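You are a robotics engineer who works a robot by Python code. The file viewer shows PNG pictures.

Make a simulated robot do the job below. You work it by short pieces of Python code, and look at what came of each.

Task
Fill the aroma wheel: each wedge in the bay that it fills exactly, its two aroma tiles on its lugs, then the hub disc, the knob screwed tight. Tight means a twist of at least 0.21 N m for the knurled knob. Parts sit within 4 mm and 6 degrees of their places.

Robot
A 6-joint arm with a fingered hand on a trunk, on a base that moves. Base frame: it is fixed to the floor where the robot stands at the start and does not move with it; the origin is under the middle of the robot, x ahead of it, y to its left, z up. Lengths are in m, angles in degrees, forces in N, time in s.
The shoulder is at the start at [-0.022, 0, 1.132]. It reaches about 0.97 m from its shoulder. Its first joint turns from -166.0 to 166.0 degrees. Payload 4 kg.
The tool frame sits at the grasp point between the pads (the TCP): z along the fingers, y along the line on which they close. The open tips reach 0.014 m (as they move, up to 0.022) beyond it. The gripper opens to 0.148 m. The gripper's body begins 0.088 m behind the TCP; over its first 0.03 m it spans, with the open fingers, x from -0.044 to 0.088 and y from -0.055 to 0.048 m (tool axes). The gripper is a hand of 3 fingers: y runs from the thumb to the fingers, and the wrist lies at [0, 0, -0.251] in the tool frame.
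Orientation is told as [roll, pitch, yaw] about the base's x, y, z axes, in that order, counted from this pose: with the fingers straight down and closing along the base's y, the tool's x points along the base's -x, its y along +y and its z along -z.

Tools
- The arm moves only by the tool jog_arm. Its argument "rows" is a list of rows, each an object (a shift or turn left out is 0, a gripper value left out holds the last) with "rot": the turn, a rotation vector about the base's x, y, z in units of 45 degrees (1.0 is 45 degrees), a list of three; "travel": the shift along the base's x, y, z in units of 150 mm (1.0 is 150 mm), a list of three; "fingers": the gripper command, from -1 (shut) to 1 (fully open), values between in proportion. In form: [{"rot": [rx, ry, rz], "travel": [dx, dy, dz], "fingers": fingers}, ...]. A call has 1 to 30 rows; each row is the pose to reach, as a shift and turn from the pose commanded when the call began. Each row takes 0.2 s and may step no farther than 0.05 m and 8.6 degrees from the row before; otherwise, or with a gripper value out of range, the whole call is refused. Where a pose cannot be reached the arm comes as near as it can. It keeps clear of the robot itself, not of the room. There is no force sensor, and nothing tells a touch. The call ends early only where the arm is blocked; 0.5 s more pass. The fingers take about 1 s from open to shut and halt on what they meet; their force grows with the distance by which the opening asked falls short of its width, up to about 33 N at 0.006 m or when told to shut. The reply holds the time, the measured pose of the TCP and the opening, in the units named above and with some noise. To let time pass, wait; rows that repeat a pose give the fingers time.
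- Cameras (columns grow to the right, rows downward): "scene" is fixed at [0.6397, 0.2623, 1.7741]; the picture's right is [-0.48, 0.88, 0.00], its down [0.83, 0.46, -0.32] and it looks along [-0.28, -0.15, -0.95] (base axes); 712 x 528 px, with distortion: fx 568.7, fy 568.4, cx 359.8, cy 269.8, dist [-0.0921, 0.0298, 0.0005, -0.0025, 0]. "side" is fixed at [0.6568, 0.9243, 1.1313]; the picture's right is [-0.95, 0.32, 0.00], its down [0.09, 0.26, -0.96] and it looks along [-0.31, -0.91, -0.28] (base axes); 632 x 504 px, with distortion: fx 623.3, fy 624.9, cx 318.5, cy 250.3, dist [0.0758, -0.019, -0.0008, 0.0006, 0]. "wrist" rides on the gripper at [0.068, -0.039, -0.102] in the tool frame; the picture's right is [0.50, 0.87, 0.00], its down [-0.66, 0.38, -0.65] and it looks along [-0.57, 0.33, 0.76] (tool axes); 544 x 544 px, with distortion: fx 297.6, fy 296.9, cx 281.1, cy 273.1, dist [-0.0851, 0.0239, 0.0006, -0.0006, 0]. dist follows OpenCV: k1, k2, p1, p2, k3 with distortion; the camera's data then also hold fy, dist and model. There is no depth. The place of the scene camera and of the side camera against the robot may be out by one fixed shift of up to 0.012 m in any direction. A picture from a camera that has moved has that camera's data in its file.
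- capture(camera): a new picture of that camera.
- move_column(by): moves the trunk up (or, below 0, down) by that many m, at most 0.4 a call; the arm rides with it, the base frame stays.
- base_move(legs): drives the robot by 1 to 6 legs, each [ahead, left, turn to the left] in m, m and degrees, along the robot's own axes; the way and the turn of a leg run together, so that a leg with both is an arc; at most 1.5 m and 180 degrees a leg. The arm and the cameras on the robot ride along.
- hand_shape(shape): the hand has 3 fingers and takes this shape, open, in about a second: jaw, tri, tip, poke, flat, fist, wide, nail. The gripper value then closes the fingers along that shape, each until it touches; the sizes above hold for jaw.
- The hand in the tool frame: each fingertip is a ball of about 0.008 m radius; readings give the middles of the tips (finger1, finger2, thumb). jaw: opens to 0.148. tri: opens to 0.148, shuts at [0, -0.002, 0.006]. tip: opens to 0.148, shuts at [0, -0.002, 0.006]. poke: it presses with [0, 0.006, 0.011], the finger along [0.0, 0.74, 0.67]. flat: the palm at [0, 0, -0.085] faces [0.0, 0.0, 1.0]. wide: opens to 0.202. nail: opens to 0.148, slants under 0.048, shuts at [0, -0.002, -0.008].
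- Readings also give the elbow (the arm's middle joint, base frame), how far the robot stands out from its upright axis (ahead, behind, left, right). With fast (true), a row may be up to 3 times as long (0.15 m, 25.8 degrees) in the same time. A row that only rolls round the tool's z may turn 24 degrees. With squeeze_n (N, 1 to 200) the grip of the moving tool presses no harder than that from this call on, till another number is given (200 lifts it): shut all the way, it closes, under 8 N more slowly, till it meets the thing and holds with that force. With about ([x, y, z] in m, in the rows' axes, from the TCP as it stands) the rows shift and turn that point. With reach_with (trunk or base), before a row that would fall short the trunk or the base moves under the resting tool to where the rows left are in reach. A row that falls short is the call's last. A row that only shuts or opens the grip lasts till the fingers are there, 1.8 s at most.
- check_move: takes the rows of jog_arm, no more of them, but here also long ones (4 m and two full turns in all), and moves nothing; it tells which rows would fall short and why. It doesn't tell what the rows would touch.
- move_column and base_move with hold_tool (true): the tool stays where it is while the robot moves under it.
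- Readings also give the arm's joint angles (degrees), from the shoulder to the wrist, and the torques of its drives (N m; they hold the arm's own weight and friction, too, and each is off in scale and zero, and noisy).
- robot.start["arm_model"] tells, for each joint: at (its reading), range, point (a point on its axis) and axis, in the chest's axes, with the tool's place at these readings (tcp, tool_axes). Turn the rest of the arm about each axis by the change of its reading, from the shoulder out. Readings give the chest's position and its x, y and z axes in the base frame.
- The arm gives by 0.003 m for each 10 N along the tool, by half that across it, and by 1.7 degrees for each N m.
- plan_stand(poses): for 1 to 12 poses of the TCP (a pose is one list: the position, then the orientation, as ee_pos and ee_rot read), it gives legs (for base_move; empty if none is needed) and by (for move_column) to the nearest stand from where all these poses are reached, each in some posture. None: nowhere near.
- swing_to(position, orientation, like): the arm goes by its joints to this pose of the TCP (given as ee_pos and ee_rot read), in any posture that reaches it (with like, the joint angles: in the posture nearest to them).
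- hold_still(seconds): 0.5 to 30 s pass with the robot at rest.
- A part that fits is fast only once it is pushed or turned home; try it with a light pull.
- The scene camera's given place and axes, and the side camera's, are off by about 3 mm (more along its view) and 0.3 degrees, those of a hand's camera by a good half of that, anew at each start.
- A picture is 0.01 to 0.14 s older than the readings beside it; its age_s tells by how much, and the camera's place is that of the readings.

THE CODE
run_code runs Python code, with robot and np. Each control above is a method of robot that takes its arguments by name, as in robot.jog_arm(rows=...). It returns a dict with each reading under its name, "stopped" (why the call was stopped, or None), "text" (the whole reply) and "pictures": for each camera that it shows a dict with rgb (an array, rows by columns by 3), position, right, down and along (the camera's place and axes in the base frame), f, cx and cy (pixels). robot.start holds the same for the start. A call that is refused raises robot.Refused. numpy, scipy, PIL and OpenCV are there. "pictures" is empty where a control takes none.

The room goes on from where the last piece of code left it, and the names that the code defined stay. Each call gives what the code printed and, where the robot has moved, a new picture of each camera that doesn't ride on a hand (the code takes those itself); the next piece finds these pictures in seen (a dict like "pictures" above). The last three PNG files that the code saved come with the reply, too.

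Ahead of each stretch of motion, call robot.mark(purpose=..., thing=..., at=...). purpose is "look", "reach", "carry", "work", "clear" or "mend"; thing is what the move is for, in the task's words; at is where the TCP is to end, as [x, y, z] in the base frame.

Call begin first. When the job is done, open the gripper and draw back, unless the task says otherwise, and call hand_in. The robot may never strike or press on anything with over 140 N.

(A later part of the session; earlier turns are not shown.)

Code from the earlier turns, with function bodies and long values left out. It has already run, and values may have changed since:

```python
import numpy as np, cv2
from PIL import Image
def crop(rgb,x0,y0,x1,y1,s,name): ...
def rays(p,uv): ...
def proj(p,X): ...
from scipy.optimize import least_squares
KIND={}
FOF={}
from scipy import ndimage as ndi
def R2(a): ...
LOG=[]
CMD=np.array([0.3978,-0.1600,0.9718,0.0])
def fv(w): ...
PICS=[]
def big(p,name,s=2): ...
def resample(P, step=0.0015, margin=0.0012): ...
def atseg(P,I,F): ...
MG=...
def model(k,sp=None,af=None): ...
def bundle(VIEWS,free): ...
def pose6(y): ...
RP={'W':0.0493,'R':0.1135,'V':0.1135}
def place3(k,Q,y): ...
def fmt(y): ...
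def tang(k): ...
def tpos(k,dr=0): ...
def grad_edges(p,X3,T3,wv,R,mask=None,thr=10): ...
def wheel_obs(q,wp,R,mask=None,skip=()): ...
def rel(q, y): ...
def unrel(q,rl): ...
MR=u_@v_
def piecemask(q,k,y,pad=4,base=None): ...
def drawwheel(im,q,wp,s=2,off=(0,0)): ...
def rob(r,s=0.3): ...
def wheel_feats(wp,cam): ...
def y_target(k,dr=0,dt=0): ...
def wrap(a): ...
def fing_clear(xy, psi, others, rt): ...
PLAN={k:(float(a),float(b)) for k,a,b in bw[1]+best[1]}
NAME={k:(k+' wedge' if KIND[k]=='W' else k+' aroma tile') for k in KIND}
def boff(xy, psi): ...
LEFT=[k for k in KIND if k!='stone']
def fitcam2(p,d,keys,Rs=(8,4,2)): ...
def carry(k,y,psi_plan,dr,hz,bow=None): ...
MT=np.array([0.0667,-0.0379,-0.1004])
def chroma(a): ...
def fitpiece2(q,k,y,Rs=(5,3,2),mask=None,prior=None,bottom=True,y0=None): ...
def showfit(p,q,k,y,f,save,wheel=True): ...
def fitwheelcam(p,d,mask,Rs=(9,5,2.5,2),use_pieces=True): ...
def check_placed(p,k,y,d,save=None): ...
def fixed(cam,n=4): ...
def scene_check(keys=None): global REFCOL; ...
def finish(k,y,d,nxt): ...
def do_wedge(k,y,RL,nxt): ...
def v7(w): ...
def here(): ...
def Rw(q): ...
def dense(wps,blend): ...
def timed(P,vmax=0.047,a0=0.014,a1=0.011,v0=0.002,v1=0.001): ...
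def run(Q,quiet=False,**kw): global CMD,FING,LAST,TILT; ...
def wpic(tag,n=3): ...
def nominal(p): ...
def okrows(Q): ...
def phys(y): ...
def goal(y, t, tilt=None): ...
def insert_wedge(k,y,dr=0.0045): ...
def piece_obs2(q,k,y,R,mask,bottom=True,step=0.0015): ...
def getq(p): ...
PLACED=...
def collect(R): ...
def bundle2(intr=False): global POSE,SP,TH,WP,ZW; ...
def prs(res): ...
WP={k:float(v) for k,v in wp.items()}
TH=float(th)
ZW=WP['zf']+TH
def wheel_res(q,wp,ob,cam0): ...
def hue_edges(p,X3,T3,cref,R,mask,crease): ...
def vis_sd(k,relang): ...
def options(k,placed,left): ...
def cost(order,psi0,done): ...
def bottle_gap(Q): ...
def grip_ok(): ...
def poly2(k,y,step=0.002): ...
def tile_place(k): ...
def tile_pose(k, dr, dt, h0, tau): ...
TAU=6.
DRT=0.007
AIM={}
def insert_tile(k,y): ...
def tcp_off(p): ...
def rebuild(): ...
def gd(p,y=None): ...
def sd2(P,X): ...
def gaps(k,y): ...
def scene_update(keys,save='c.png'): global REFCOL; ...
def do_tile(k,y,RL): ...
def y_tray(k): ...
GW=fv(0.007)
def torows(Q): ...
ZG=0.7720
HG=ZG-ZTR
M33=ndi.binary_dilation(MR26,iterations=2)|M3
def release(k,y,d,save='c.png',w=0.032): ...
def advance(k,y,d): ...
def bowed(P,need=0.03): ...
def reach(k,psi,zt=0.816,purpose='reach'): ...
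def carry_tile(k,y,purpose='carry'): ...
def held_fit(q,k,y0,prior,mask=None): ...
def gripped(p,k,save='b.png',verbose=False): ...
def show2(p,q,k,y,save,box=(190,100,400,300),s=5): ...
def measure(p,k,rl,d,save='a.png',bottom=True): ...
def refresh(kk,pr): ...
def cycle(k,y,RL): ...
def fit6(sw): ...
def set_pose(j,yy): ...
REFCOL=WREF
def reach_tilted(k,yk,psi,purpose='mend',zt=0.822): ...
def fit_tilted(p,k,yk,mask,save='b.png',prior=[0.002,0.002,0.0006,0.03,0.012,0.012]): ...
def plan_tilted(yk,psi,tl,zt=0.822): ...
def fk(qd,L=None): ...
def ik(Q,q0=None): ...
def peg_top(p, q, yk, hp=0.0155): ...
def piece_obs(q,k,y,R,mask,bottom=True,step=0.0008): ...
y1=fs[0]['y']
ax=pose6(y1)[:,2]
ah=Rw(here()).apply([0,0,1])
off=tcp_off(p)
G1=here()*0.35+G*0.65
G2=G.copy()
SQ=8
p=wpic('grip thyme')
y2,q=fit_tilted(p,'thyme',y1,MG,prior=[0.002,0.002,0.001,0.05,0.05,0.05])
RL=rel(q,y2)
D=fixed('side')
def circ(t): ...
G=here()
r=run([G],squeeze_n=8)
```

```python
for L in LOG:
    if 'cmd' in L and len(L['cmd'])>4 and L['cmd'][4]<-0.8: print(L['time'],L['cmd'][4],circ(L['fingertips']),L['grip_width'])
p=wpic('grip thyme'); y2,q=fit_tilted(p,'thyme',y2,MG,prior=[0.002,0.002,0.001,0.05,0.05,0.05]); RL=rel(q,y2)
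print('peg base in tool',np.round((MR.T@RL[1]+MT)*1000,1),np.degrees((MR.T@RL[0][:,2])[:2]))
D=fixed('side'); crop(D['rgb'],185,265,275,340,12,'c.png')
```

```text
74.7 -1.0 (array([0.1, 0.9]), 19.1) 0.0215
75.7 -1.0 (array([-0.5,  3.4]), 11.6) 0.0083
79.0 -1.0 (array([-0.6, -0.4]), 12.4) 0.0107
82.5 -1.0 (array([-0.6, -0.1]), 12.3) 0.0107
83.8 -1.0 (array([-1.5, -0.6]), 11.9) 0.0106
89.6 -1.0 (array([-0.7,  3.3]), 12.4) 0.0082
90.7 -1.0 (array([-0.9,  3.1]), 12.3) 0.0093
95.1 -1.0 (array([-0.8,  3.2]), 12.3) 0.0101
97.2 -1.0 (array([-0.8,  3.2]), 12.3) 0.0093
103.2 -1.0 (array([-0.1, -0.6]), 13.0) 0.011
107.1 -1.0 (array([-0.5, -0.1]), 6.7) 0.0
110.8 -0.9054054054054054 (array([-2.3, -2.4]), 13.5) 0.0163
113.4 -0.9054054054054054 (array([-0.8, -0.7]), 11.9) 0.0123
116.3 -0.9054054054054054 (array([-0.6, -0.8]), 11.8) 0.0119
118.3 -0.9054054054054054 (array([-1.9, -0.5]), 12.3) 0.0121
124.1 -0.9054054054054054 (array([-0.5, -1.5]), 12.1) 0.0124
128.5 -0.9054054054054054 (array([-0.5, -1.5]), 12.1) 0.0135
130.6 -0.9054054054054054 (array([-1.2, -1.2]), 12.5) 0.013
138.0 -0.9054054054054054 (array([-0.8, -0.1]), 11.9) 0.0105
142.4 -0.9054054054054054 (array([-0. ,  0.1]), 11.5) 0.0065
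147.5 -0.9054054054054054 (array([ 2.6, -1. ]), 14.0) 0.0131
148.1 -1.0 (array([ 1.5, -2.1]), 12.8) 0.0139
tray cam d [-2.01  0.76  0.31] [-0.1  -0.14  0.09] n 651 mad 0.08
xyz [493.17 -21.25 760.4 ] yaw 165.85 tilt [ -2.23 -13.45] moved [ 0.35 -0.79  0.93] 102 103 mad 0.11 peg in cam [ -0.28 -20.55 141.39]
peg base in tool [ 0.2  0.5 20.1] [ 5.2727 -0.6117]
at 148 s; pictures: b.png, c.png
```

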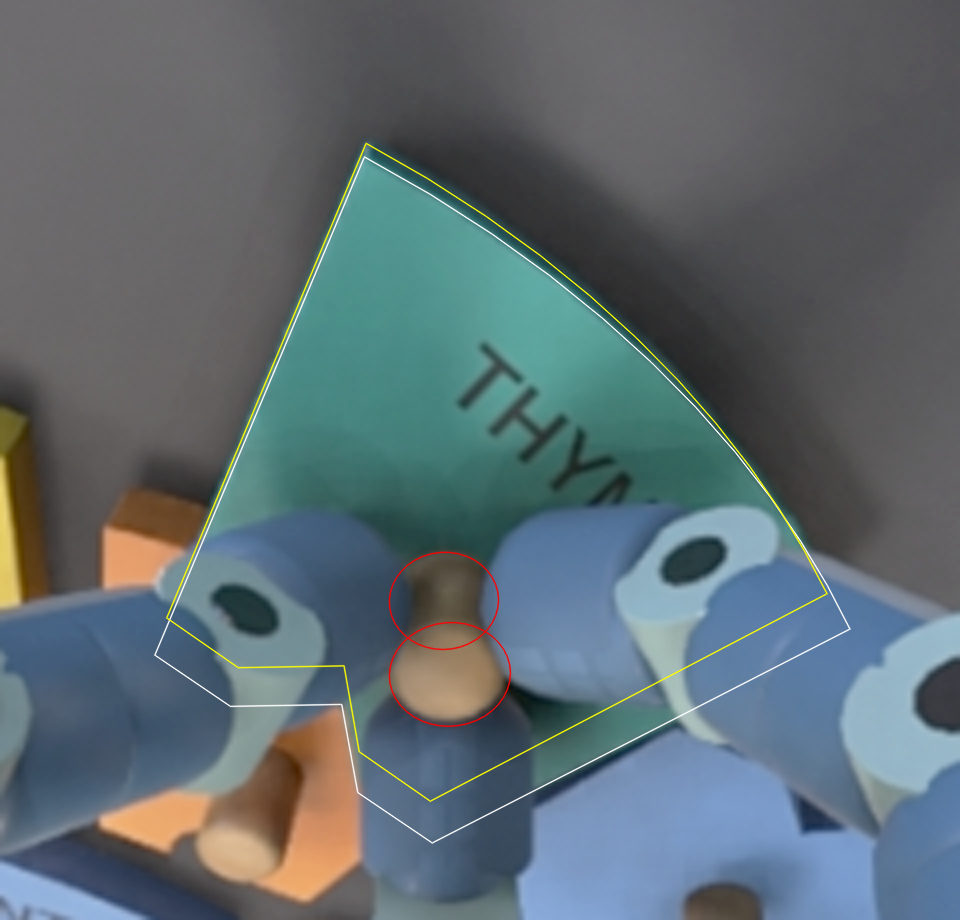

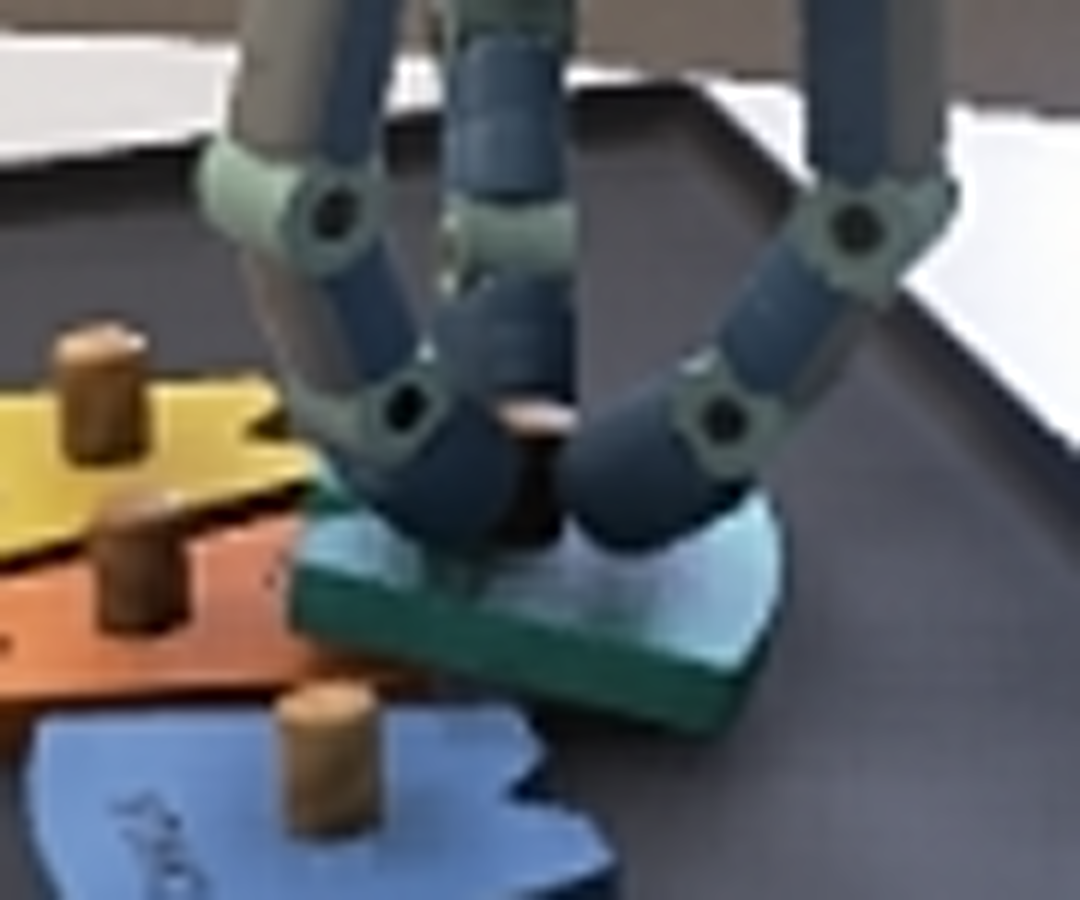

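```python
def carry_tile(k,y,purpose='carry',vmax=0.047):
    dr,dt=tile_place(k); AIM[k]=(dr,dt); h=here()
    G=goal(y,tile_pose(k,DRT,dt,0.0135,TAU)); G[3]+=360*round((PLAN[k][1]-G[3])/360); G[:2]-=boff(G[:2],G[3])-boff(h[:2],h[3])
    z1=max(ZG+0.047,h[2]+0.043); z2=G[2]+0.027
    top=np.r_[h[:2],z1,h[3:]]
    if np.abs(y[4:6]).max()>0.05: top[5:]=h[5:]-0.8*np.degrees(y[4:6])
    wps=[h,top,np.r_[G[:2],z2,G[3:]],G]; bl=[(0.019,0.05),(0.04,0.022)]
    Q=bowed(dense(wps,bl)); okrows(Q)
    fin=y_target(k); robot.mark(purpose=purpose,thing=NAME[k],at=[float(fin[0]),float(fin[1]),float(ZW+HG)])
    r=run(Q); print(r['fingertips'],circ(r['fingertips']),'bottle gap %.3f'%bottle_gap(Q))
    if r['grip_width']<0.0075: raise RuntimeError('dropped')
    if k in LEFT: LEFT.remove(k)
    return wpic('hover '+k)
p2=dict(p); p2.pop('b'); y=unrel(nominal(p2),RL); k='thyme'; print(fmt(y))
p=carry_tile(k,y); y,RL,d,q=measure(p,k,RL,np.zeros(6))
t=tile_pose(k,DRT,AIM[k][1],0.0135,TAU); e=y-t; print('vs hover aim',np.round(e[:3]*1000,2),np.round(wrap(np.degrees(e[3:])),2))
print('finger gap mm %.1f'%(fing_clear(tpos(k),CMD[3],[(v[:2],0.0065) for v in PLACED.values()],0.023)*1000))
show2(p,q,k,y,'b.png',box=(170,80,410,310),s=4)
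```

```text
xyz [494.95 -21.95 759.94] yaw 165.76 tilt [ -2.16 -13.3 ]
aim thyme dr -0.90 dt 0.30 {'wedge': 0.47, 'mate': 0.19, 'rib': 0.23, 'rim': 2.11}
rows 17 t 151.9 cmd [  0.3995   0.5132   0.7966 -13.3045  -1.       3.2122  10.6882] err mm [ 0.9 -0.9 -2. ] rot [0.5, 11.0, -13.2] w 0.0136 stop None
[[0.0109, 0.0064, 0.0049], [-0.01, 0.005, 0.0051], [0.0, -0.0129, 0.0048]] (array([ 0.9, -0.7]), 12.3) bottle gap 0.176
in hand moved [-1.4   0.56  0.04] [ 0.25 -0.05 -0.06] peg in cam [  0.65 -21.59 140.82]
cam d [ 0.13 -0.06 -1.54] [-0.11 -0.45  0.11] n (269, 332) mad 0.15 sd [0.07 0.08 0.08]
piece xyz [396.89 514.2  775.79] yaw 154.58 tilt [2.42 4.91] n 63 63 mad 0.14 sd [0.08 0.07 0.39] | free: xyz [396.25 512.64 779.13] yaw 154.13 tilt [12.55 -1.06]
OFF target: radial 6.59 tangential 0.12 z 15.25 yaw 0.27
vs hover aim [-0.3   0.35 -1.17] [ 0.27 -0.18 -0.5 ]
finger gap mm 17.3
at 152 s; pictures: scene, side, a.png, b.png
```

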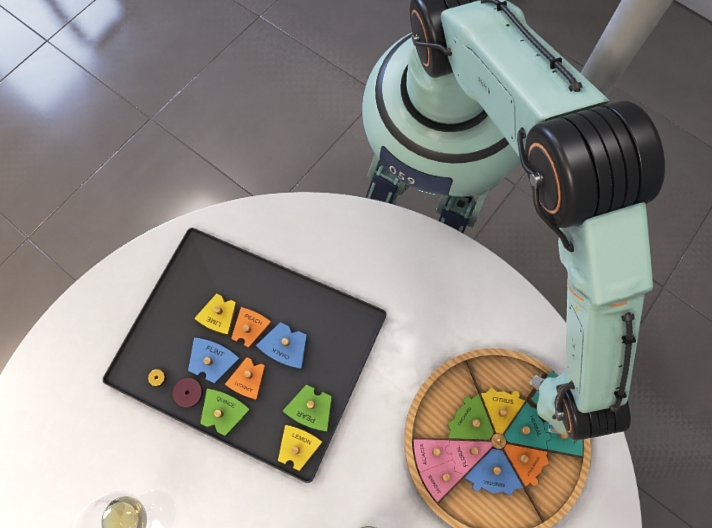

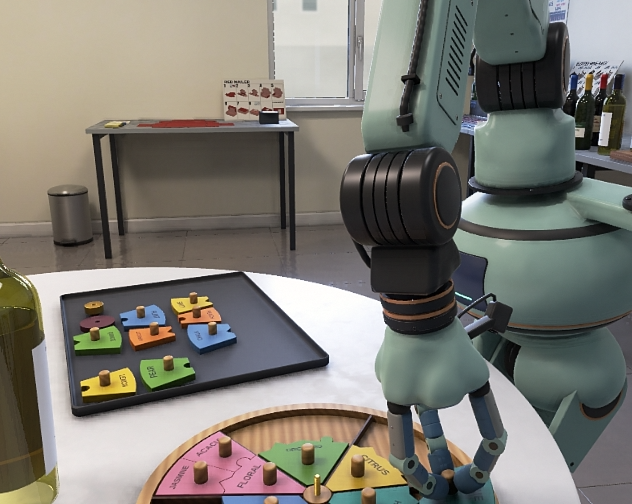

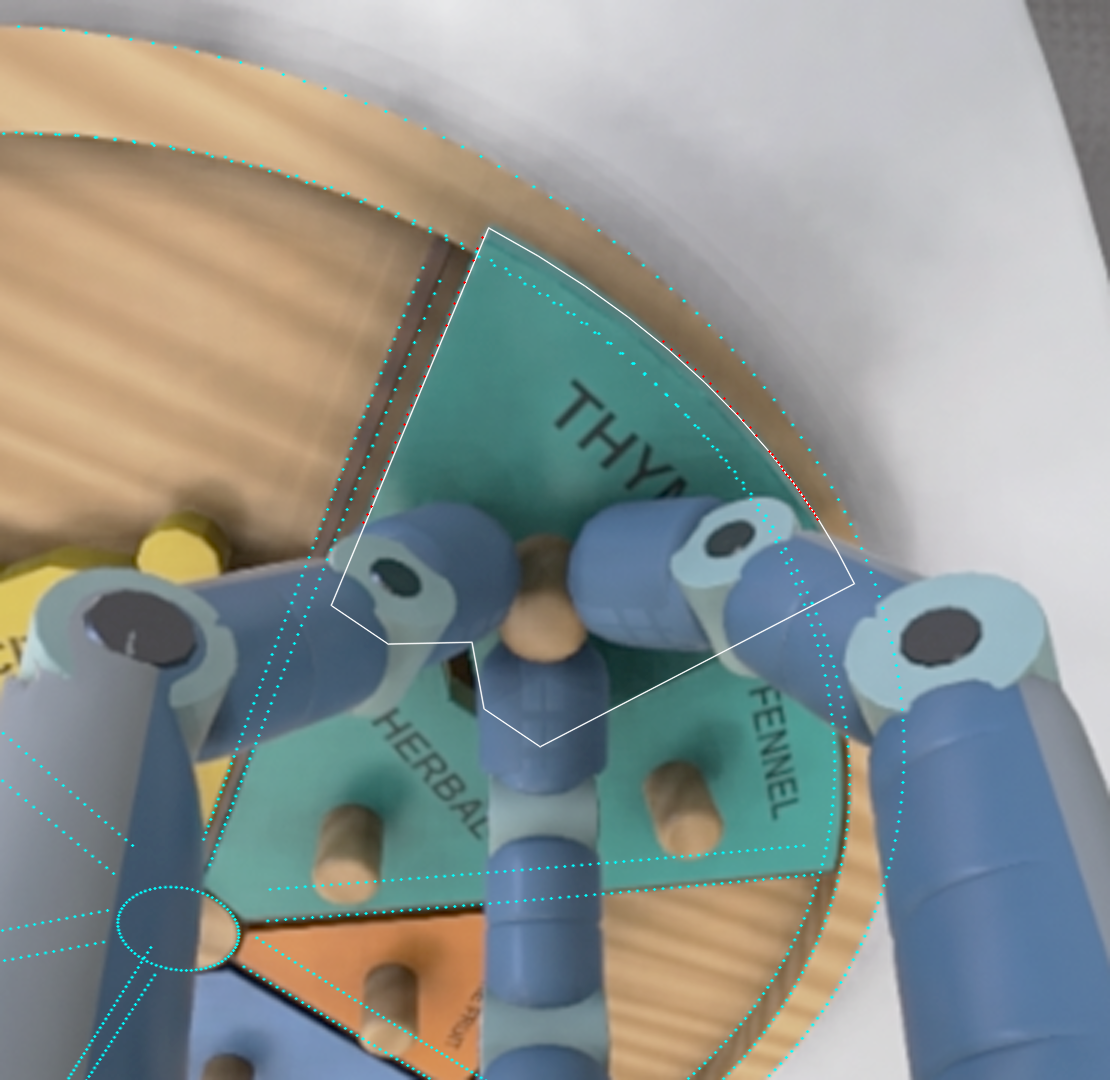

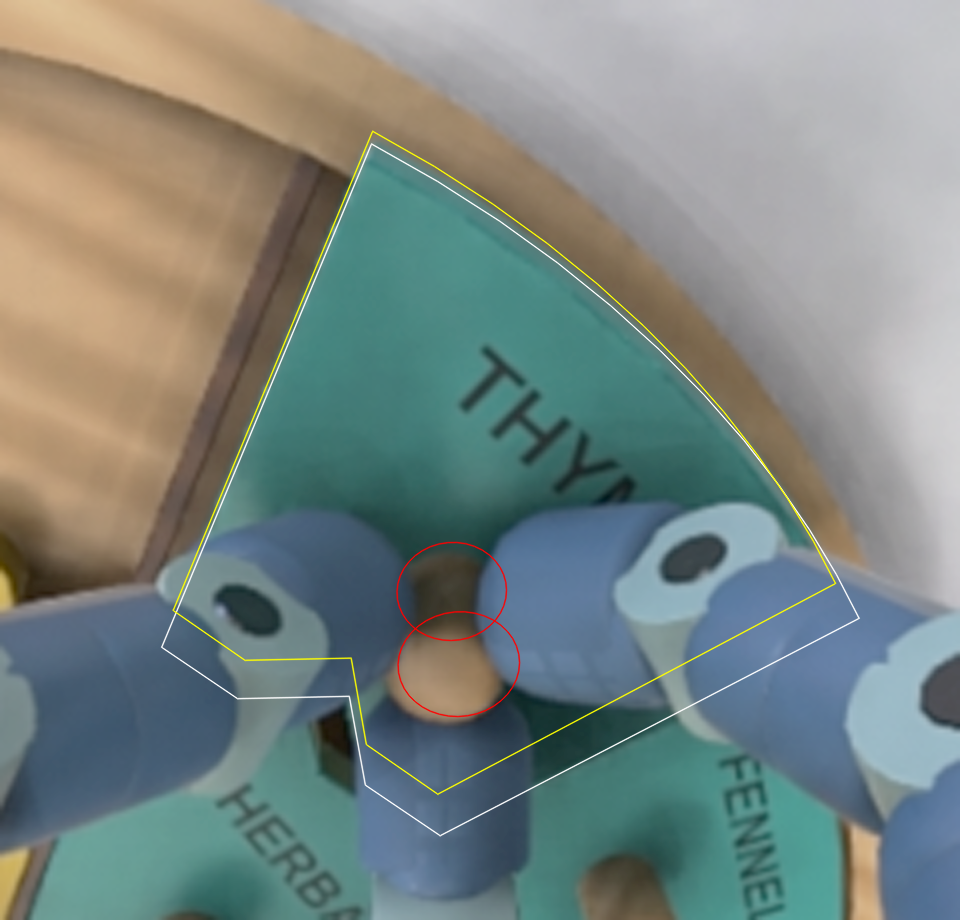

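```python
def lum(p):
    g=np.log(np.maximum(p['f32'].mean(2),5)); return ndi.gaussian_filter(g,0.7)-ndi.gaussian_filter(g,3.0)
def text_template(p,k,y,mask):
    # dark lettering on the top face, as points in the piece frame with their grey values
    q=getq(p); H=lum(p); m=np.zeros((544,544),np.uint8); cv2.fillPoly(m,[np.round(proj(q,place3(k,model(k),y))).astype(np.int32)],1)
    pg=np.zeros((544,544),np.uint8); a=np.linspace(0,6.3,20); Rm=pose6(y)
    cv2.fillPoly(pg,[cv2.convexHull(np.round(proj(q,np.concatenate([np.c_[0.008*np.cos(a),0.008*np.sin(a),0*a+z] for z in (0,0.017)])@Rm.T+y[:3])).astype(np.int32))],1)
    ok=ndi.binary_erosion(m,iterations=5)&~ndi.binary_dilation(mask|(pg>0),iterations=3)
    t=ndi.binary_dilation((H<-0.07)&ok,iterations=2)&ok; v,u=np.nonzero(t)
    if len(u)<40: return None
    d=rays(q,np.c_[u,v].astype(float)); n=Rm[:,2]; s=((y[:3]-q['position'])@n)/(d@n); X=q['position']+d*s[:,None]
    return (X-y[:3])@Rm,H[v,u]
def text_match(p,q,y,T,mask,rng=7):
    L,val=T; H=lum(p); uv=proj(q,L@pose6(y).T+y[:3]); ok=~mask[np.clip(np.round(uv[:,1]).astype(int),0,543),np.clip(np.round(uv[:,0]).astype(int),0,543)]
    L=L[ok]; val=val[ok]-val[ok].mean(); uv=uv[ok]; c=uv.mean(0)
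    def ncc(x):
        w=(uv-c)@R2(x[2]/20).T+c+x[:2]; s=ndi.map_coordinates(H,[w[:,1],w[:,0]],order=3 if x is not None and len(x)>3 else 1,prefilter=True); s=s-s.mean(); return (s@val)/np.sqrt((s@s)*(val@val))
    g=[(ncc(np.array([a,b,0.])),a,b) for a in np.arange(-rng,rng+0.1,1.) for b in np.arange(-rng,rng+0.1,1.)]; _,a,b=max(g)
    from scipy.optimize import minimize
    r=minimize(lambda x:-ncc(x),[a,b,0.],method='Nelder-Mead',options=dict(xatol=0.01,fatol=1e-5,initial_simplex=np.array([a,b,0.])+np.r_[np.zeros((1,3)),np.eye(3)*0.5]))
    return L.mean(0),proj(q,L.mean(0)[None]@pose6(y).T+y[:3])[0]+r.x[:2],r.x,-r.fun
pg=[a for a in PICS if a['tag']=='grip thyme'][-1]; T=text_template(pg,'thyme',pg['y'],MG); print(len(T[0]))
RLg=rel(getq(pg),pg['y']); qn=nominal(p); yg=unrel(qn,RLg)
Lc,uc,x,s=text_match(p,qn,yg,T,MG); print(Lc,uc,x,np.degrees(x[2]/20),s)
show2(p,qn,k,yg,'b.png',box=(170,80,410,310),s=4)
a=pg['rgb'][100:300,190:400].astype(float); b=p['rgb'][100:300,190:400].astype(float)
Image.fromarray(cv2.resize(np.clip(np.dstack([a[...,1],b[...,1],b[...,1]])*1.5,0,255).astype(np.uint8),None,fx=5,fy=5,interpolation=cv2.INTER_CUBIC)).save('a.png')
```

```text
629
[0.0229 0.0071 0.    ] [304.2913 186.2035] [0.6636 0.7486 0.0237] 0.06795643132290162 0.9837956428527832
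at 152 s; pictures: b.png, a.png
```

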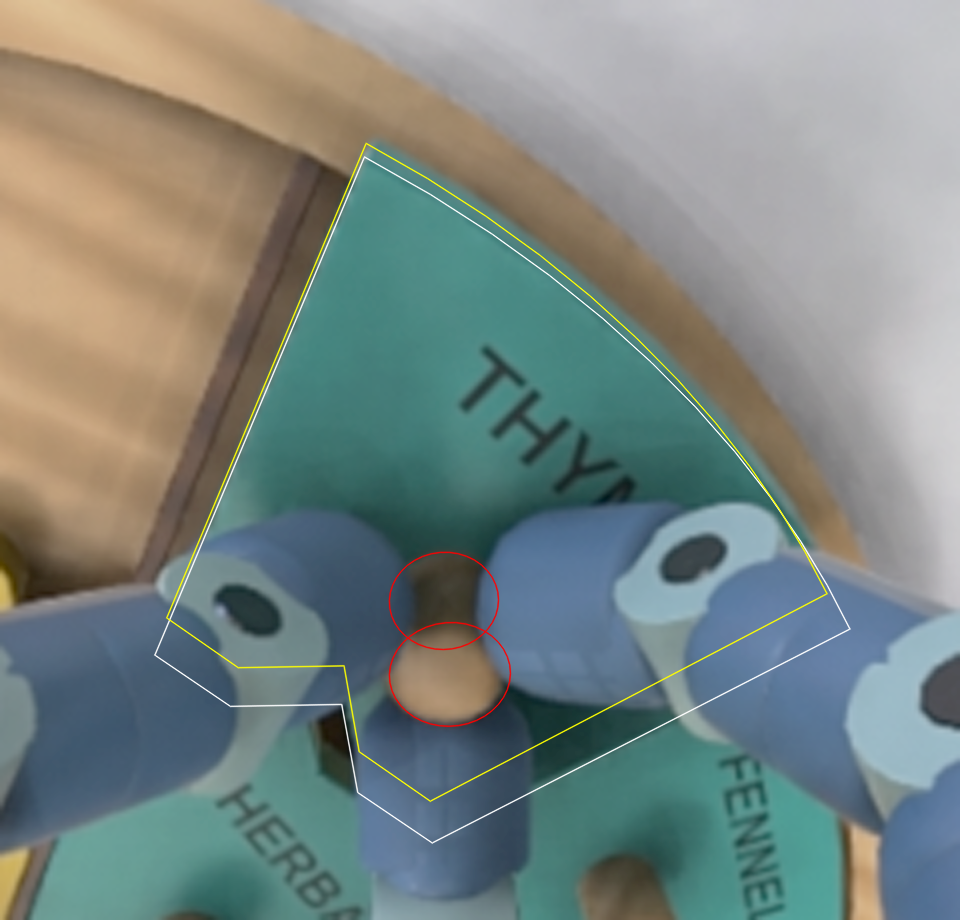

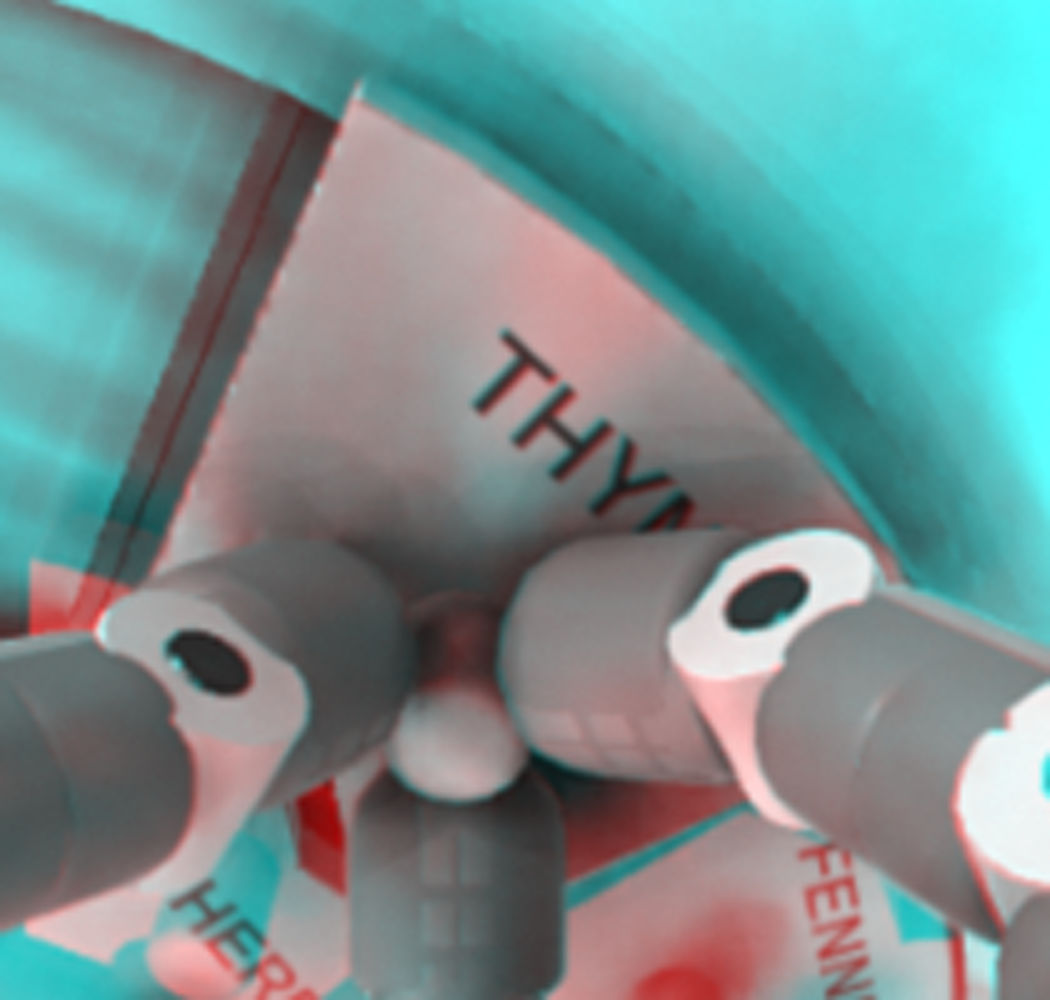

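```python
def peg_template(p,y,hp=0.0155):
    q=getq(p); H=lum(p); c=proj(q,(y[:3]+pose6(y)[:,2]*hp)[None])[0]
    v,u=np.mgrid[0:544,0:544]; t=(((u-c[0])/16.)**2+((v-c[1])/14.)**2<1)&(v>c[1]-2); v,u=np.nonzero(t)
    d=rays(q,np.c_[u,v].astype(float)); Rm=pose6(y); n=Rm[:,2]; s=((y[:3]+n*hp-q['position'])@n)/(d@n); X=q['position']+d*s[:,None]
    return (X-y[:3])@Rm,H[v,u]
Tp=peg_template(pg,pg['y']); Z=np.zeros((544,544),bool)
Lp,up,xp,sp=text_match(p,qn,yg,Tp,Z,rng=3); print(Lp,up,xp,sp)
def lit_obs(q,k,y,R,mask,step=0.0008):
    P=model(k); I,F=resample(P,step); Q,U=atseg(P,I,F); Rm=pose6(y); L=np.c_[Q-[RP[KIND[k]],0],np.zeros(len(Q))]
    X=L@Rm.T+y[:3]; T=np.c_[U,np.zeros(len(U))]@Rm.T; N=np.c_[U[:,1],-U[:,0],np.zeros(len(U))]@Rm.T
    v=q['position']-X; b=(v*N).sum(1)>0; L=L-np.outer(b,[0,0,TH])
    poly=proj(q,place3(k,P,y)).astype(np.float32)
    keep=np.array([cv2.pointPolygonTest(poly,(float(a),float(c)),True)<0.3 for a,c in proj(q,L@Rm.T+y[:3])])
    E,nv,ok=hue_edges(q,L@Rm.T+y[:3],T,chroma(REFCOL[FOF[k]]),R,mask,np.where(b,0,2)); ok&=keep
    return L[ok],E[ok],nv[ok]
def fit_hand(q,k,y0,pts,mask=MG,sp=0.0004,Rs=(3,2,2),edges=True):
    c=np.array([0,0,0.011]); c0=y0[:3]+pose6(y0)@c; y=y0.copy()
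    def base(y):
        r=[(y[:3]+pose6(y)@c-c0)/sp*0.5,(y-y0)[3:]/[0.1,0.04,0.04]*0.5]
        for L_,u_,s_ in pts: r.append((proj(q,(pose6(y)@L_+y[:3])[None])[0]-u_)/s_*0.5)
        return np.concatenate(r)
    y=least_squares(base,y,x_scale=[1e-3]*3+[0.02]*3).x
    for R in Rs:
        L,E,nv=lit_obs(q,k,y,R,mask); res=lambda y:((proj(q,L@pose6(y).T+y[:3])-E)*nv).sum(1)
        r=least_squares(lambda y:np.r_[rob(res(y),0.3 if R<3 else 1.0)*0.5,base(y)],y,x_scale=[1e-3]*3+[0.02]*3); y=r.x
    e=res(y); cov=np.linalg.pinv(r.jac.T@r.jac)*0.25
    return dict(y=y,n=len(e),inl=int((np.abs(e)<0.6).sum()),mad=float(np.median(np.abs(e))),sd=np.sqrt(np.diag(cov)),E=E,res=e,base=base(y))
f=fit_hand(qn,k,yg,[(Lc,uc,0.12),(Lp,up,0.4)])
print(fmt(yg)); print(fmt(f['y']),f['inl'],f['n'],f['mad'],np.round(f['sd'][:3]*1000,2),np.round(np.degrees(f['sd'][3:]),2),np.round(f['base']*2,1))
show2(p,qn,k,f['y'],'b.png',box=(170,80,410,310),s=4); showfit(p,qn,k,f['y'],f,'a.png',wheel=False)
```

```text
[-0.0018 -0.0016  0.0155] [281.314 251.969] [-0.4747  0.4733  0.4431] 0.958756148815155
xyz [397.19 513.85 776.96] yaw 154.21 tilt [2.59 5.41]
xyz [396.69 514.2  776.93] yaw 154.91 tilt [ 4.94 10.19] 126 147 0.23981598143968083 [0.06 0.09 0.34] [0.17 0.43 0.51] [ 1.  -0.2 -0.5  0.1  1.   2.1  1.4 -1.  -1.6  1.2]
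at 152 s; pictures: b.png, a.png
```

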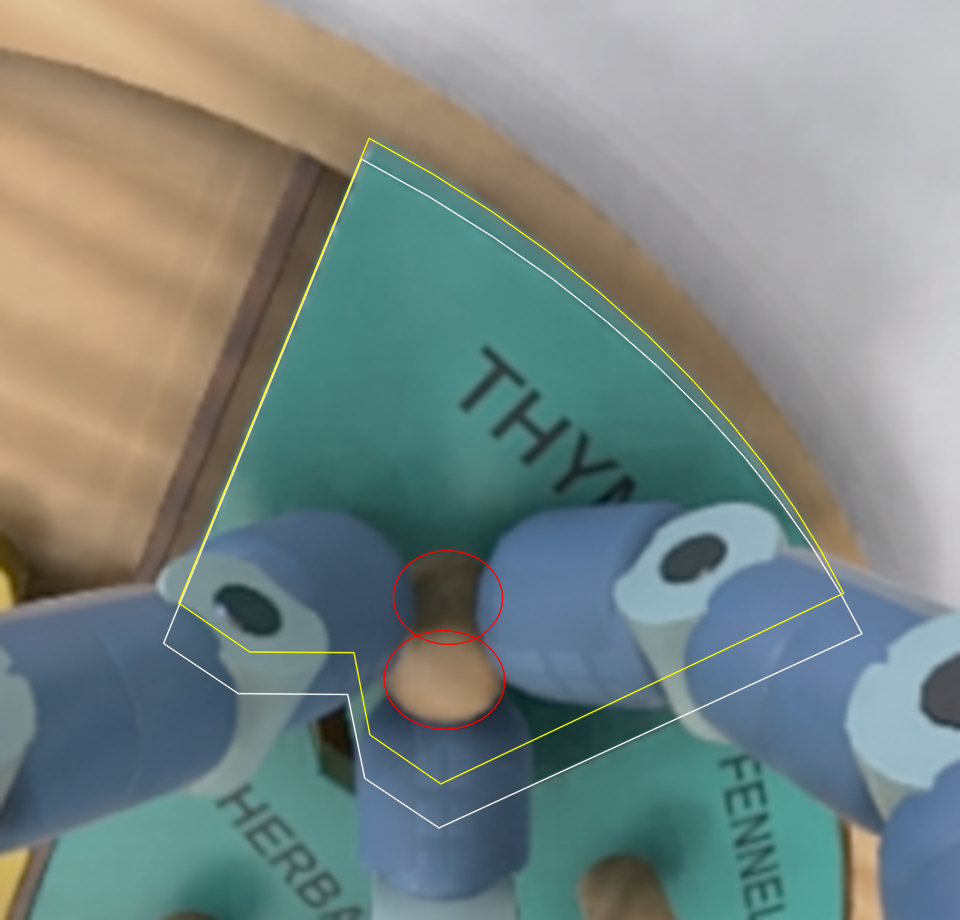

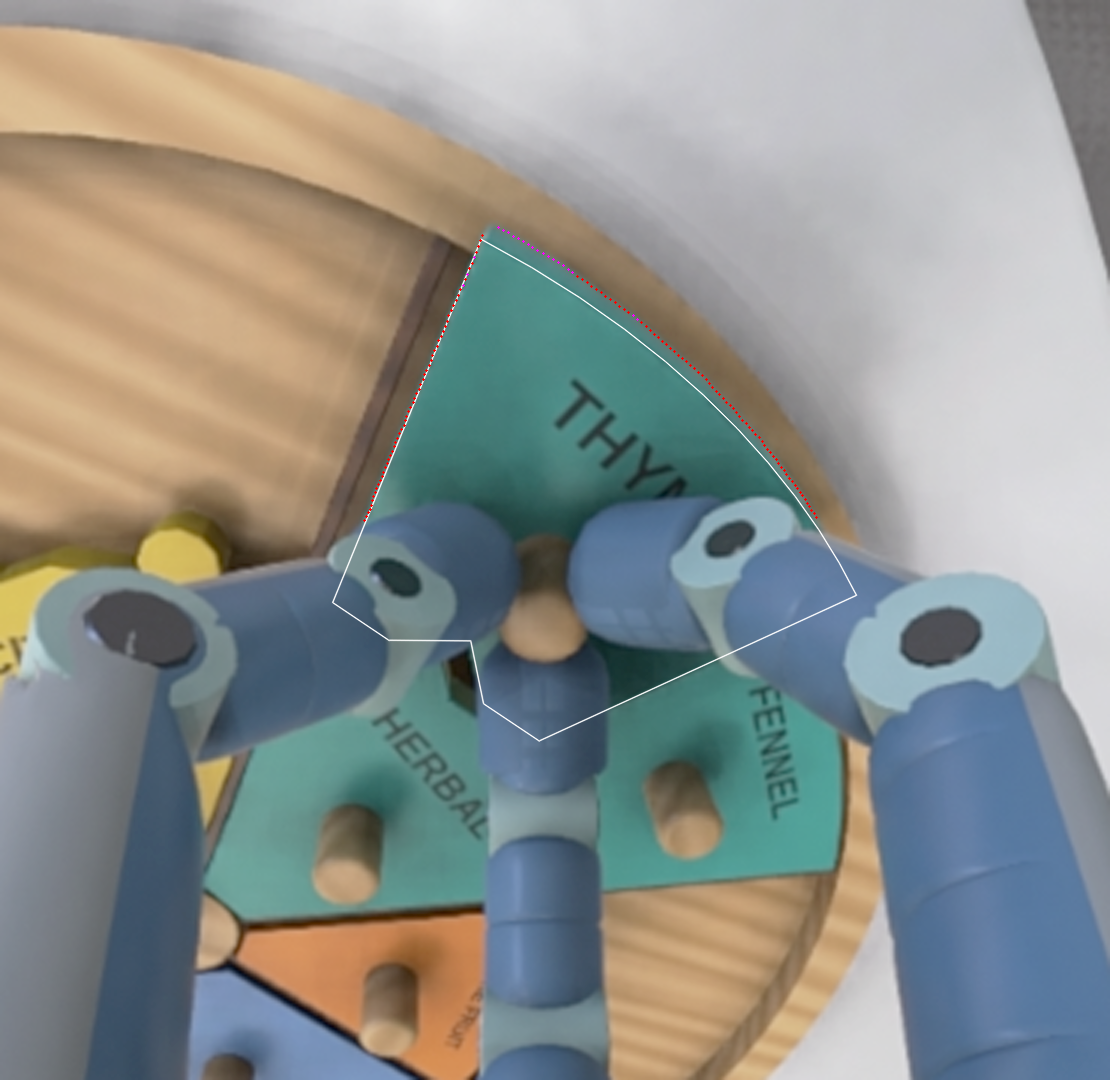

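```python
pf=[a for a in PICS if a['tag']=='pre thyme'][0]; T0=text_template(pf,'thyme',y_tray('thyme'),M33); Tp0=peg_template(pf,y_tray('thyme'))
def seg_obs(q,k,y,R,mask,sign=1,thr=6):
    P=model(k); I,F=resample(P,0.0008); Q,U=atseg(P,I,F); Rm=pose6(y); L=np.c_[Q-[RP[KIND[k]],0],np.zeros(len(Q))]
    X=L@Rm.T+y[:3]; T=np.c_[U,np.zeros(len(U))]@Rm.T; N=np.c_[U[:,1],-U[:,0],np.zeros(len(U))]@Rm.T
    v=q['position']-X; b=(v*N).sum(1)/v[:,2]<-0.25
    E,nv,ok=grad_edges(q,X[b],T[b],sign*np.ones(3)/3,R,mask,thr); return L[b][ok],E[ok],nv[ok]
def fit_hand(q,k,y0,pts,mask=MG,sp=0.0005,Rs=(3,2,2),extra=False,ys=None,st=0.06):
    c=np.array([0,0,0.011]); c0=y0[:3]+pose6(y0)@c; y=y0.copy() if ys is None else ys.copy()
    def base(y):
        r=[(y[:3]+pose6(y)@c-c0)/sp*0.5,(y-y0)[3:]/[0.1,st,st]*0.5]
        for L_,u_,s_ in pts: r.append((proj(q,(pose6(y)@L_+y[:3])[None])[0]-u_)/s_*0.5)
        return np.concatenate(r)
    if ys is None: y=least_squares(base,y,x_scale=[1e-3]*3+[0.02]*3).x
    for R in Rs:
        L,E,nv=lit_obs(q,k,y,R,mask)
        if extra: L,E,nv=[np.concatenate(a) for a in zip((L,E,nv),seg_obs(q,k,y,R,mask))]
        res=lambda y:((proj(q,L@pose6(y).T+y[:3])-E)*nv).sum(1)
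        r=least_squares(lambda y:np.r_[rob(res(y),0.3 if R<3 else 1.0)*0.7,base(y)],y,x_scale=[1e-3]*3+[0.02]*3); y=r.x
    e=res(y); cov=np.linalg.pinv(r.jac.T@r.jac)*0.25
    return dict(y=y,n=len(e),inl=int((np.abs(e)<0.6).sum()),mad=float(np.median(np.abs(e))),sd=np.sqrt(np.diag(cov)),E=E,res=e,base=base(y))
def text_pts(p,q,y,T,mask):
    L,val=T; out=[]
    c=L.mean(0); a=np.linalg.svd(L-c,full_matrices=False)[2][0]; s=(L-c)@a
    Lc,uc,x,sc=text_match(p,q,y,T,mask)
    uv=proj(q,L@pose6(y).T+y[:3])+x[:2]; ok=~ndi.binary_dilation(mask,iterations=1)[np.round(uv[:,1]).astype(int),np.round(uv[:,0]).astype(int)]; md=np.median(s[ok])
    for m in (ok&(s<md),ok&(s>=md)):
        Lc,uc,x2,sc=text_match(p,q,y,(L[m],val[m]),Z,rng=max(2,np.ceil(np.abs(x[:2]).max())+1)); out.append((Lc,uc,0.15,sc))
    return out
ys=f['y']
for it in range(2):
    tp=text_pts(p,qn,ys,T0,MG); Lp,up,xp,sp_=text_match(p,qn,ys,Tp0,Z,rng=3); print([np.round(a[3],2) for a in tp],sp_,xp)
    f=fit_hand(qn,k,yg,[a[:3] for a in tp]+[(Lp,up,0.4)],extra=True,ys=ys); ys=f['y']
    print(fmt(f['y']),f['inl'],f['n'],f['mad'],np.round(f['sd'][:3]*1000,2),np.round(np.degrees(f['sd'][3:]),2),np.round(f['base']*2,1))
show2(p,qn,k,f['y'],'b.png',box=(170,80,410,310),s=4); showfit(p,qn,k,f['y'],f,'a.png',wheel=False)
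```

```text
[np.float64(1.0), np.float64(0.99)] 0.8490367531776428 [-1.8337 -0.1154  4.3087]
xyz [396.59 514.05 777.  ] yaw 154.44 tilt [ 6.33 10.79] 153 153 0.1025800651662529 [0.04 0.06 0.22] [0.1  0.42 0.26] [ 0.8 -1.  -0.3  0.   1.1  1.6 -0.3 -0.  -0.5  0.3  1.6 -0. ]
[np.float64(1.0), np.float64(0.99)] 0.8457809686660767 [-0.6006  0.0533  3.596 ]
xyz [396.59 514.05 777.02] yaw 154.44 tilt [ 6.28 10.75] 153 153 0.10228370440559073 [0.04 0.06 0.22] [0.1  0.42 0.26] [ 0.8 -1.  -0.3  0.   1.1  1.6 -0.3  0.  -0.6  0.3  1.6 -0.1]
at 152 s; pictures: b.png, a.png
```

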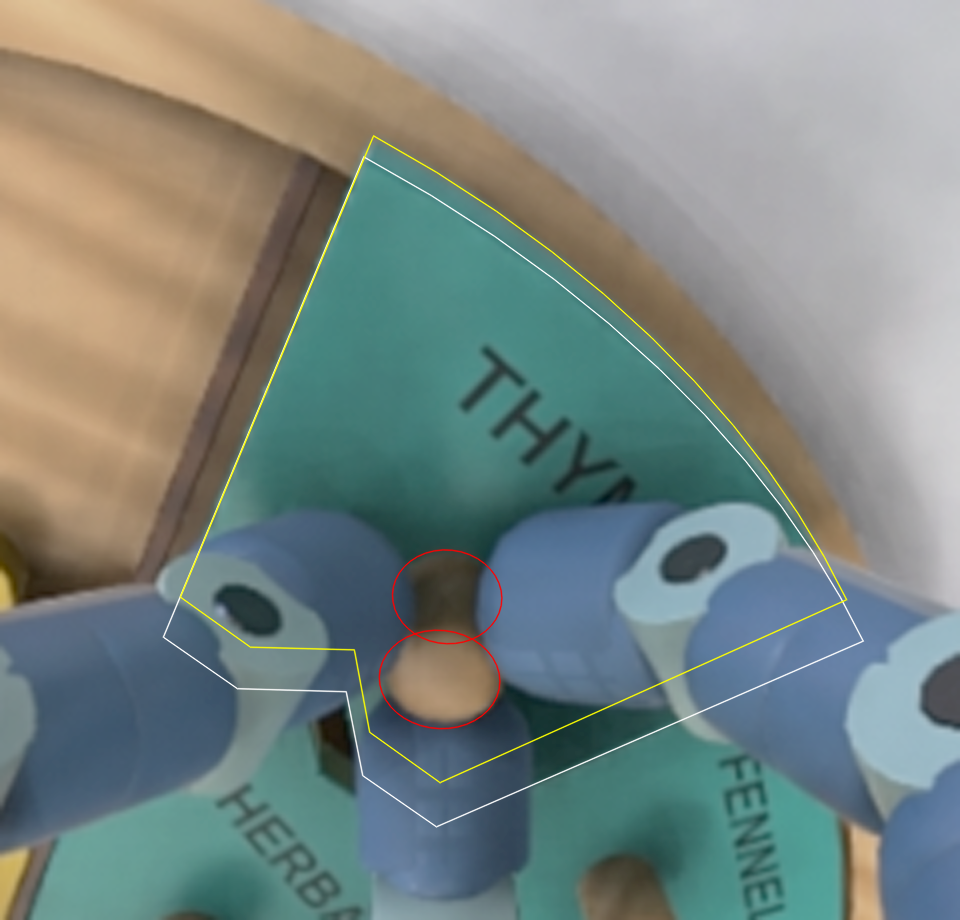

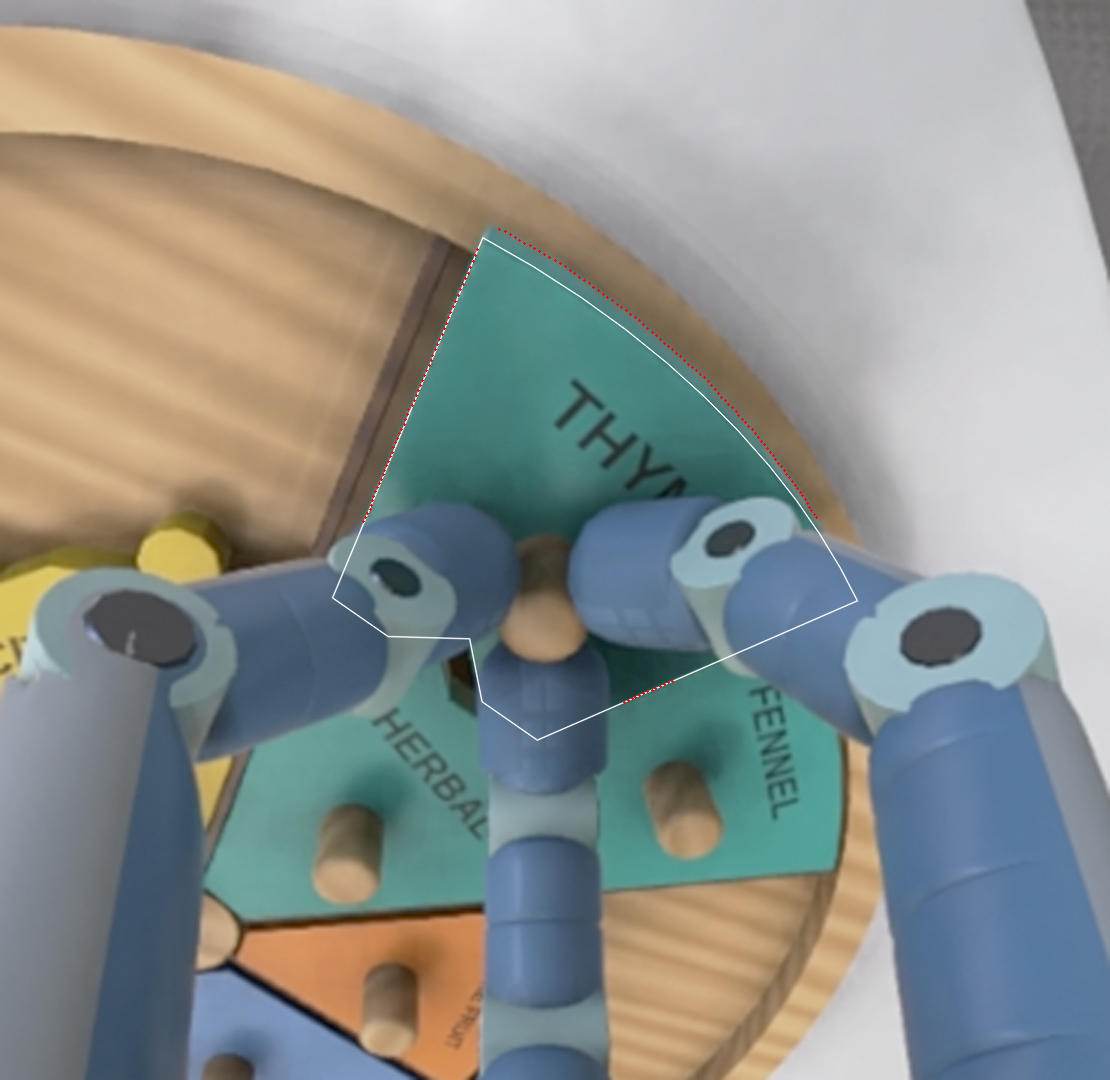

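```python
TEXT={'thyme':T0}
def fit_held(p,k,rl,st=0.03,extra=None):
    qn=nominal(p); y0=unrel(qn,rl); pts=[]; ys=None; T=TEXT.get(k)
    for it in range(2):
        if T is not None:
            try: pts=[a for a in text_pts(p,qn,y0 if ys is None else ys,T,MG) if a[3]>0.85]
            except Exception as e: print('text',e); pts=[]
        f=fit_hand(qn,k,y0,[a[:3] for a in pts],extra=bool(extra),ys=ys,st=st); ys=f['y']
    f['pts']=pts; return f,qn,y0
def measure(p,k,rl,d,save='a.png',bottom=True,f=None,extra=False):
    qn=nominal(p); y=unrel(qn,rl)
    if f is None:
        if bottom: f,_,_=fit_held(p,k,rl,extra=extra)
        else:
            ys=y.copy(); T=TEXT.get(k)
            if T is not None:
                try:
                    Lc,uc,x,sc=text_match(p,qn,y,T,MG)
                    if sc>0.85: ys[:2]=least_squares(lambda a:proj(qn,(pose6(y)@Lc+np.r_[a,y[2]])[None])[0]-uc,y[:2],x_scale=1e-3).x
                except Exception as e: print('text',e)
            f=fitpiece2(qn,k,ys,Rs=(2.5,2),mask=MG,prior=[0.001,0.001,0.0004,0.03,0.012,0.012],bottom=False)
    rl2=rel(qn,f['y'])
    q,d,n,mad,sd=fitwheelcam(p,d,MG|piecemask(qn,k,f['y'])); p['d']=d
    print('in hand moved',np.round((f['y']-y)[:3]*1000,2),np.round(np.degrees((f['y']-y)[3:]),2),'peg in cam',np.round(rl2[1]*1000,2),'text',[round(float(a[3]),2) for a in f.get('pts',[])])
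    y=unrel(q,rl2); p['y']=y; p['k']=k; p['q']={a:q[a] for a in ('position','right','down','along')}
    print('cam d',np.round(d[:3]*1000,2),np.round(np.degrees(d[3:]),2),'n',n,'mad %.2f'%mad,'sd',np.round(sd[:3]*1000,2))
    print('piece',fmt(y),'n',f['n'],f['inl'],'mad %.2f'%f['mad'],'sd',np.round(f['sd'][:3]*1000,2),np.round(np.degrees(f['sd'][3:]),2))
    t=y_target(k); e=(y-t); a=t[3]; er=R2(a).T@e[:2]
    print('OFF target: radial %.2f tangential %.2f z %.2f yaw %.2f'%(er[0]*1000,er[1]*1000,e[2]*1000,(np.degrees(e[3])+180)%360-180))
    p['f']=p['f']; p['fit']=f
    if save: showfit(p,q,k,y,f,save)
    return y,rl2,d,q
y,RL,d,q=measure(p,k,RLg,np.zeros(6),f=f,save=None); rebuild()
X=place3(k,model(k),y)-pose6(y)[:,2]*TH; print('lowest corner over floor mm',(X[:,2].min()-WP['zf'])*1000)
t=tile_pose(k,DRT,AIM[k][1],0.0135,TAU); e=y-t; print('vs hover aim',np.round(e[:3]*1000,2),np.round(wrap(np.degrees(e[3:])),2))
print(here(),goal(y,t),goal(y,tile_pose(k,AIM[k][0],AIM[k][1],-0.0003,0)))
```

```text
in hand moved [-0.6   0.2   0.06] [0.22 3.69 5.34] peg in cam [  0.08 -20.99 141.1 ] text []
cam d [ 0.13 -0.06 -1.54] [-0.11 -0.45  0.11] n (269, 332) mad 0.15 sd [0.07 0.08 0.08]
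piece xyz [397.68 513.84 775.82] yaw 154.56 tilt [ 6.15 10.31] n 153 153 mad 0.10 sd [0.04 0.06 0.22] [0.1  0.42 0.26]
OFF target: radial 5.72 tangential 0.10 z 15.28 yaw 0.26
lowest corner over floor mm 9.172679089938462
vs hover aim [ 0.49 -0.01 -1.14] [0.26 3.55 4.91]
[  0.3995   0.5132   0.7966 -13.3045  -1.       3.2122  10.6882] [  0.3972   0.5145   0.798  -13.844   -1.      -0.3253   5.7904] [  0.4016   0.5124   0.7813 -13.844   -1.      -2.9218   0.3866]
at 152 s; pictures: none, as the robot has not moved
```

```python
def insert_tile(k,y,pre=()):
    dr,dt=AIM[k]
    steps=list(pre)+[(DRT,0.0115,TAU),(DRT,0.008,TAU),(DRT-0.001,0.0055,TAU),(0.0025,0.005,TAU),(dr,0.0048,TAU),(dr,0.004,TAU*0.7),(dr,0.0018,TAU*0.25),(dr,-0.0003,0)]
    Q=np.array([goal(y,tile_pose(k,a,dt,b,c)) for a,b,c in steps])
    r=run(Q); print(r['fingertips']); return wpic('in '+k)
p=insert_tile(k,y,pre=[(DRT,0.0125,TAU+1.5)]); y,RL,d,q=measure(p,k,RL,d,bottom=False,save='b.png')
```

```text
rows 9 t 154.3 cmd [  0.4016   0.5124   0.7813 -13.844   -1.      -2.9218   0.3866] err mm [-0.4  0.4 -0.2] rot [-2.9, -0.2, -13.7] w 0.015 stop None
[[0.0119, 0.0056, 0.0056], [-0.0087, 0.0051, 0.0048], [-0.0006, -0.0133, 0.0045]]
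in hand moved [ 0.15 -0.44 -0.01] [ 0.37 -0.01 -0.03] peg in cam [ -0.38 -20.99 141.13] text []
cam d [-1.38  1.17  0.27] [ 0.09 -0.21  0.05] n (286, 332) mad 0.12 sd [0.05 0.07 0.07]
piece xyz [401.42 512.17 761.74] yaw 154.59 tilt [0.21 0.19] n 112 112 mad 0.10 sd [0.12 0.05 0.39] [0.12 0.55 0.65]
OFF target: radial 1.63 tangential -0.02 z 1.20 yaw 0.29
at 154 s; pictures: scene, side, b.png
```

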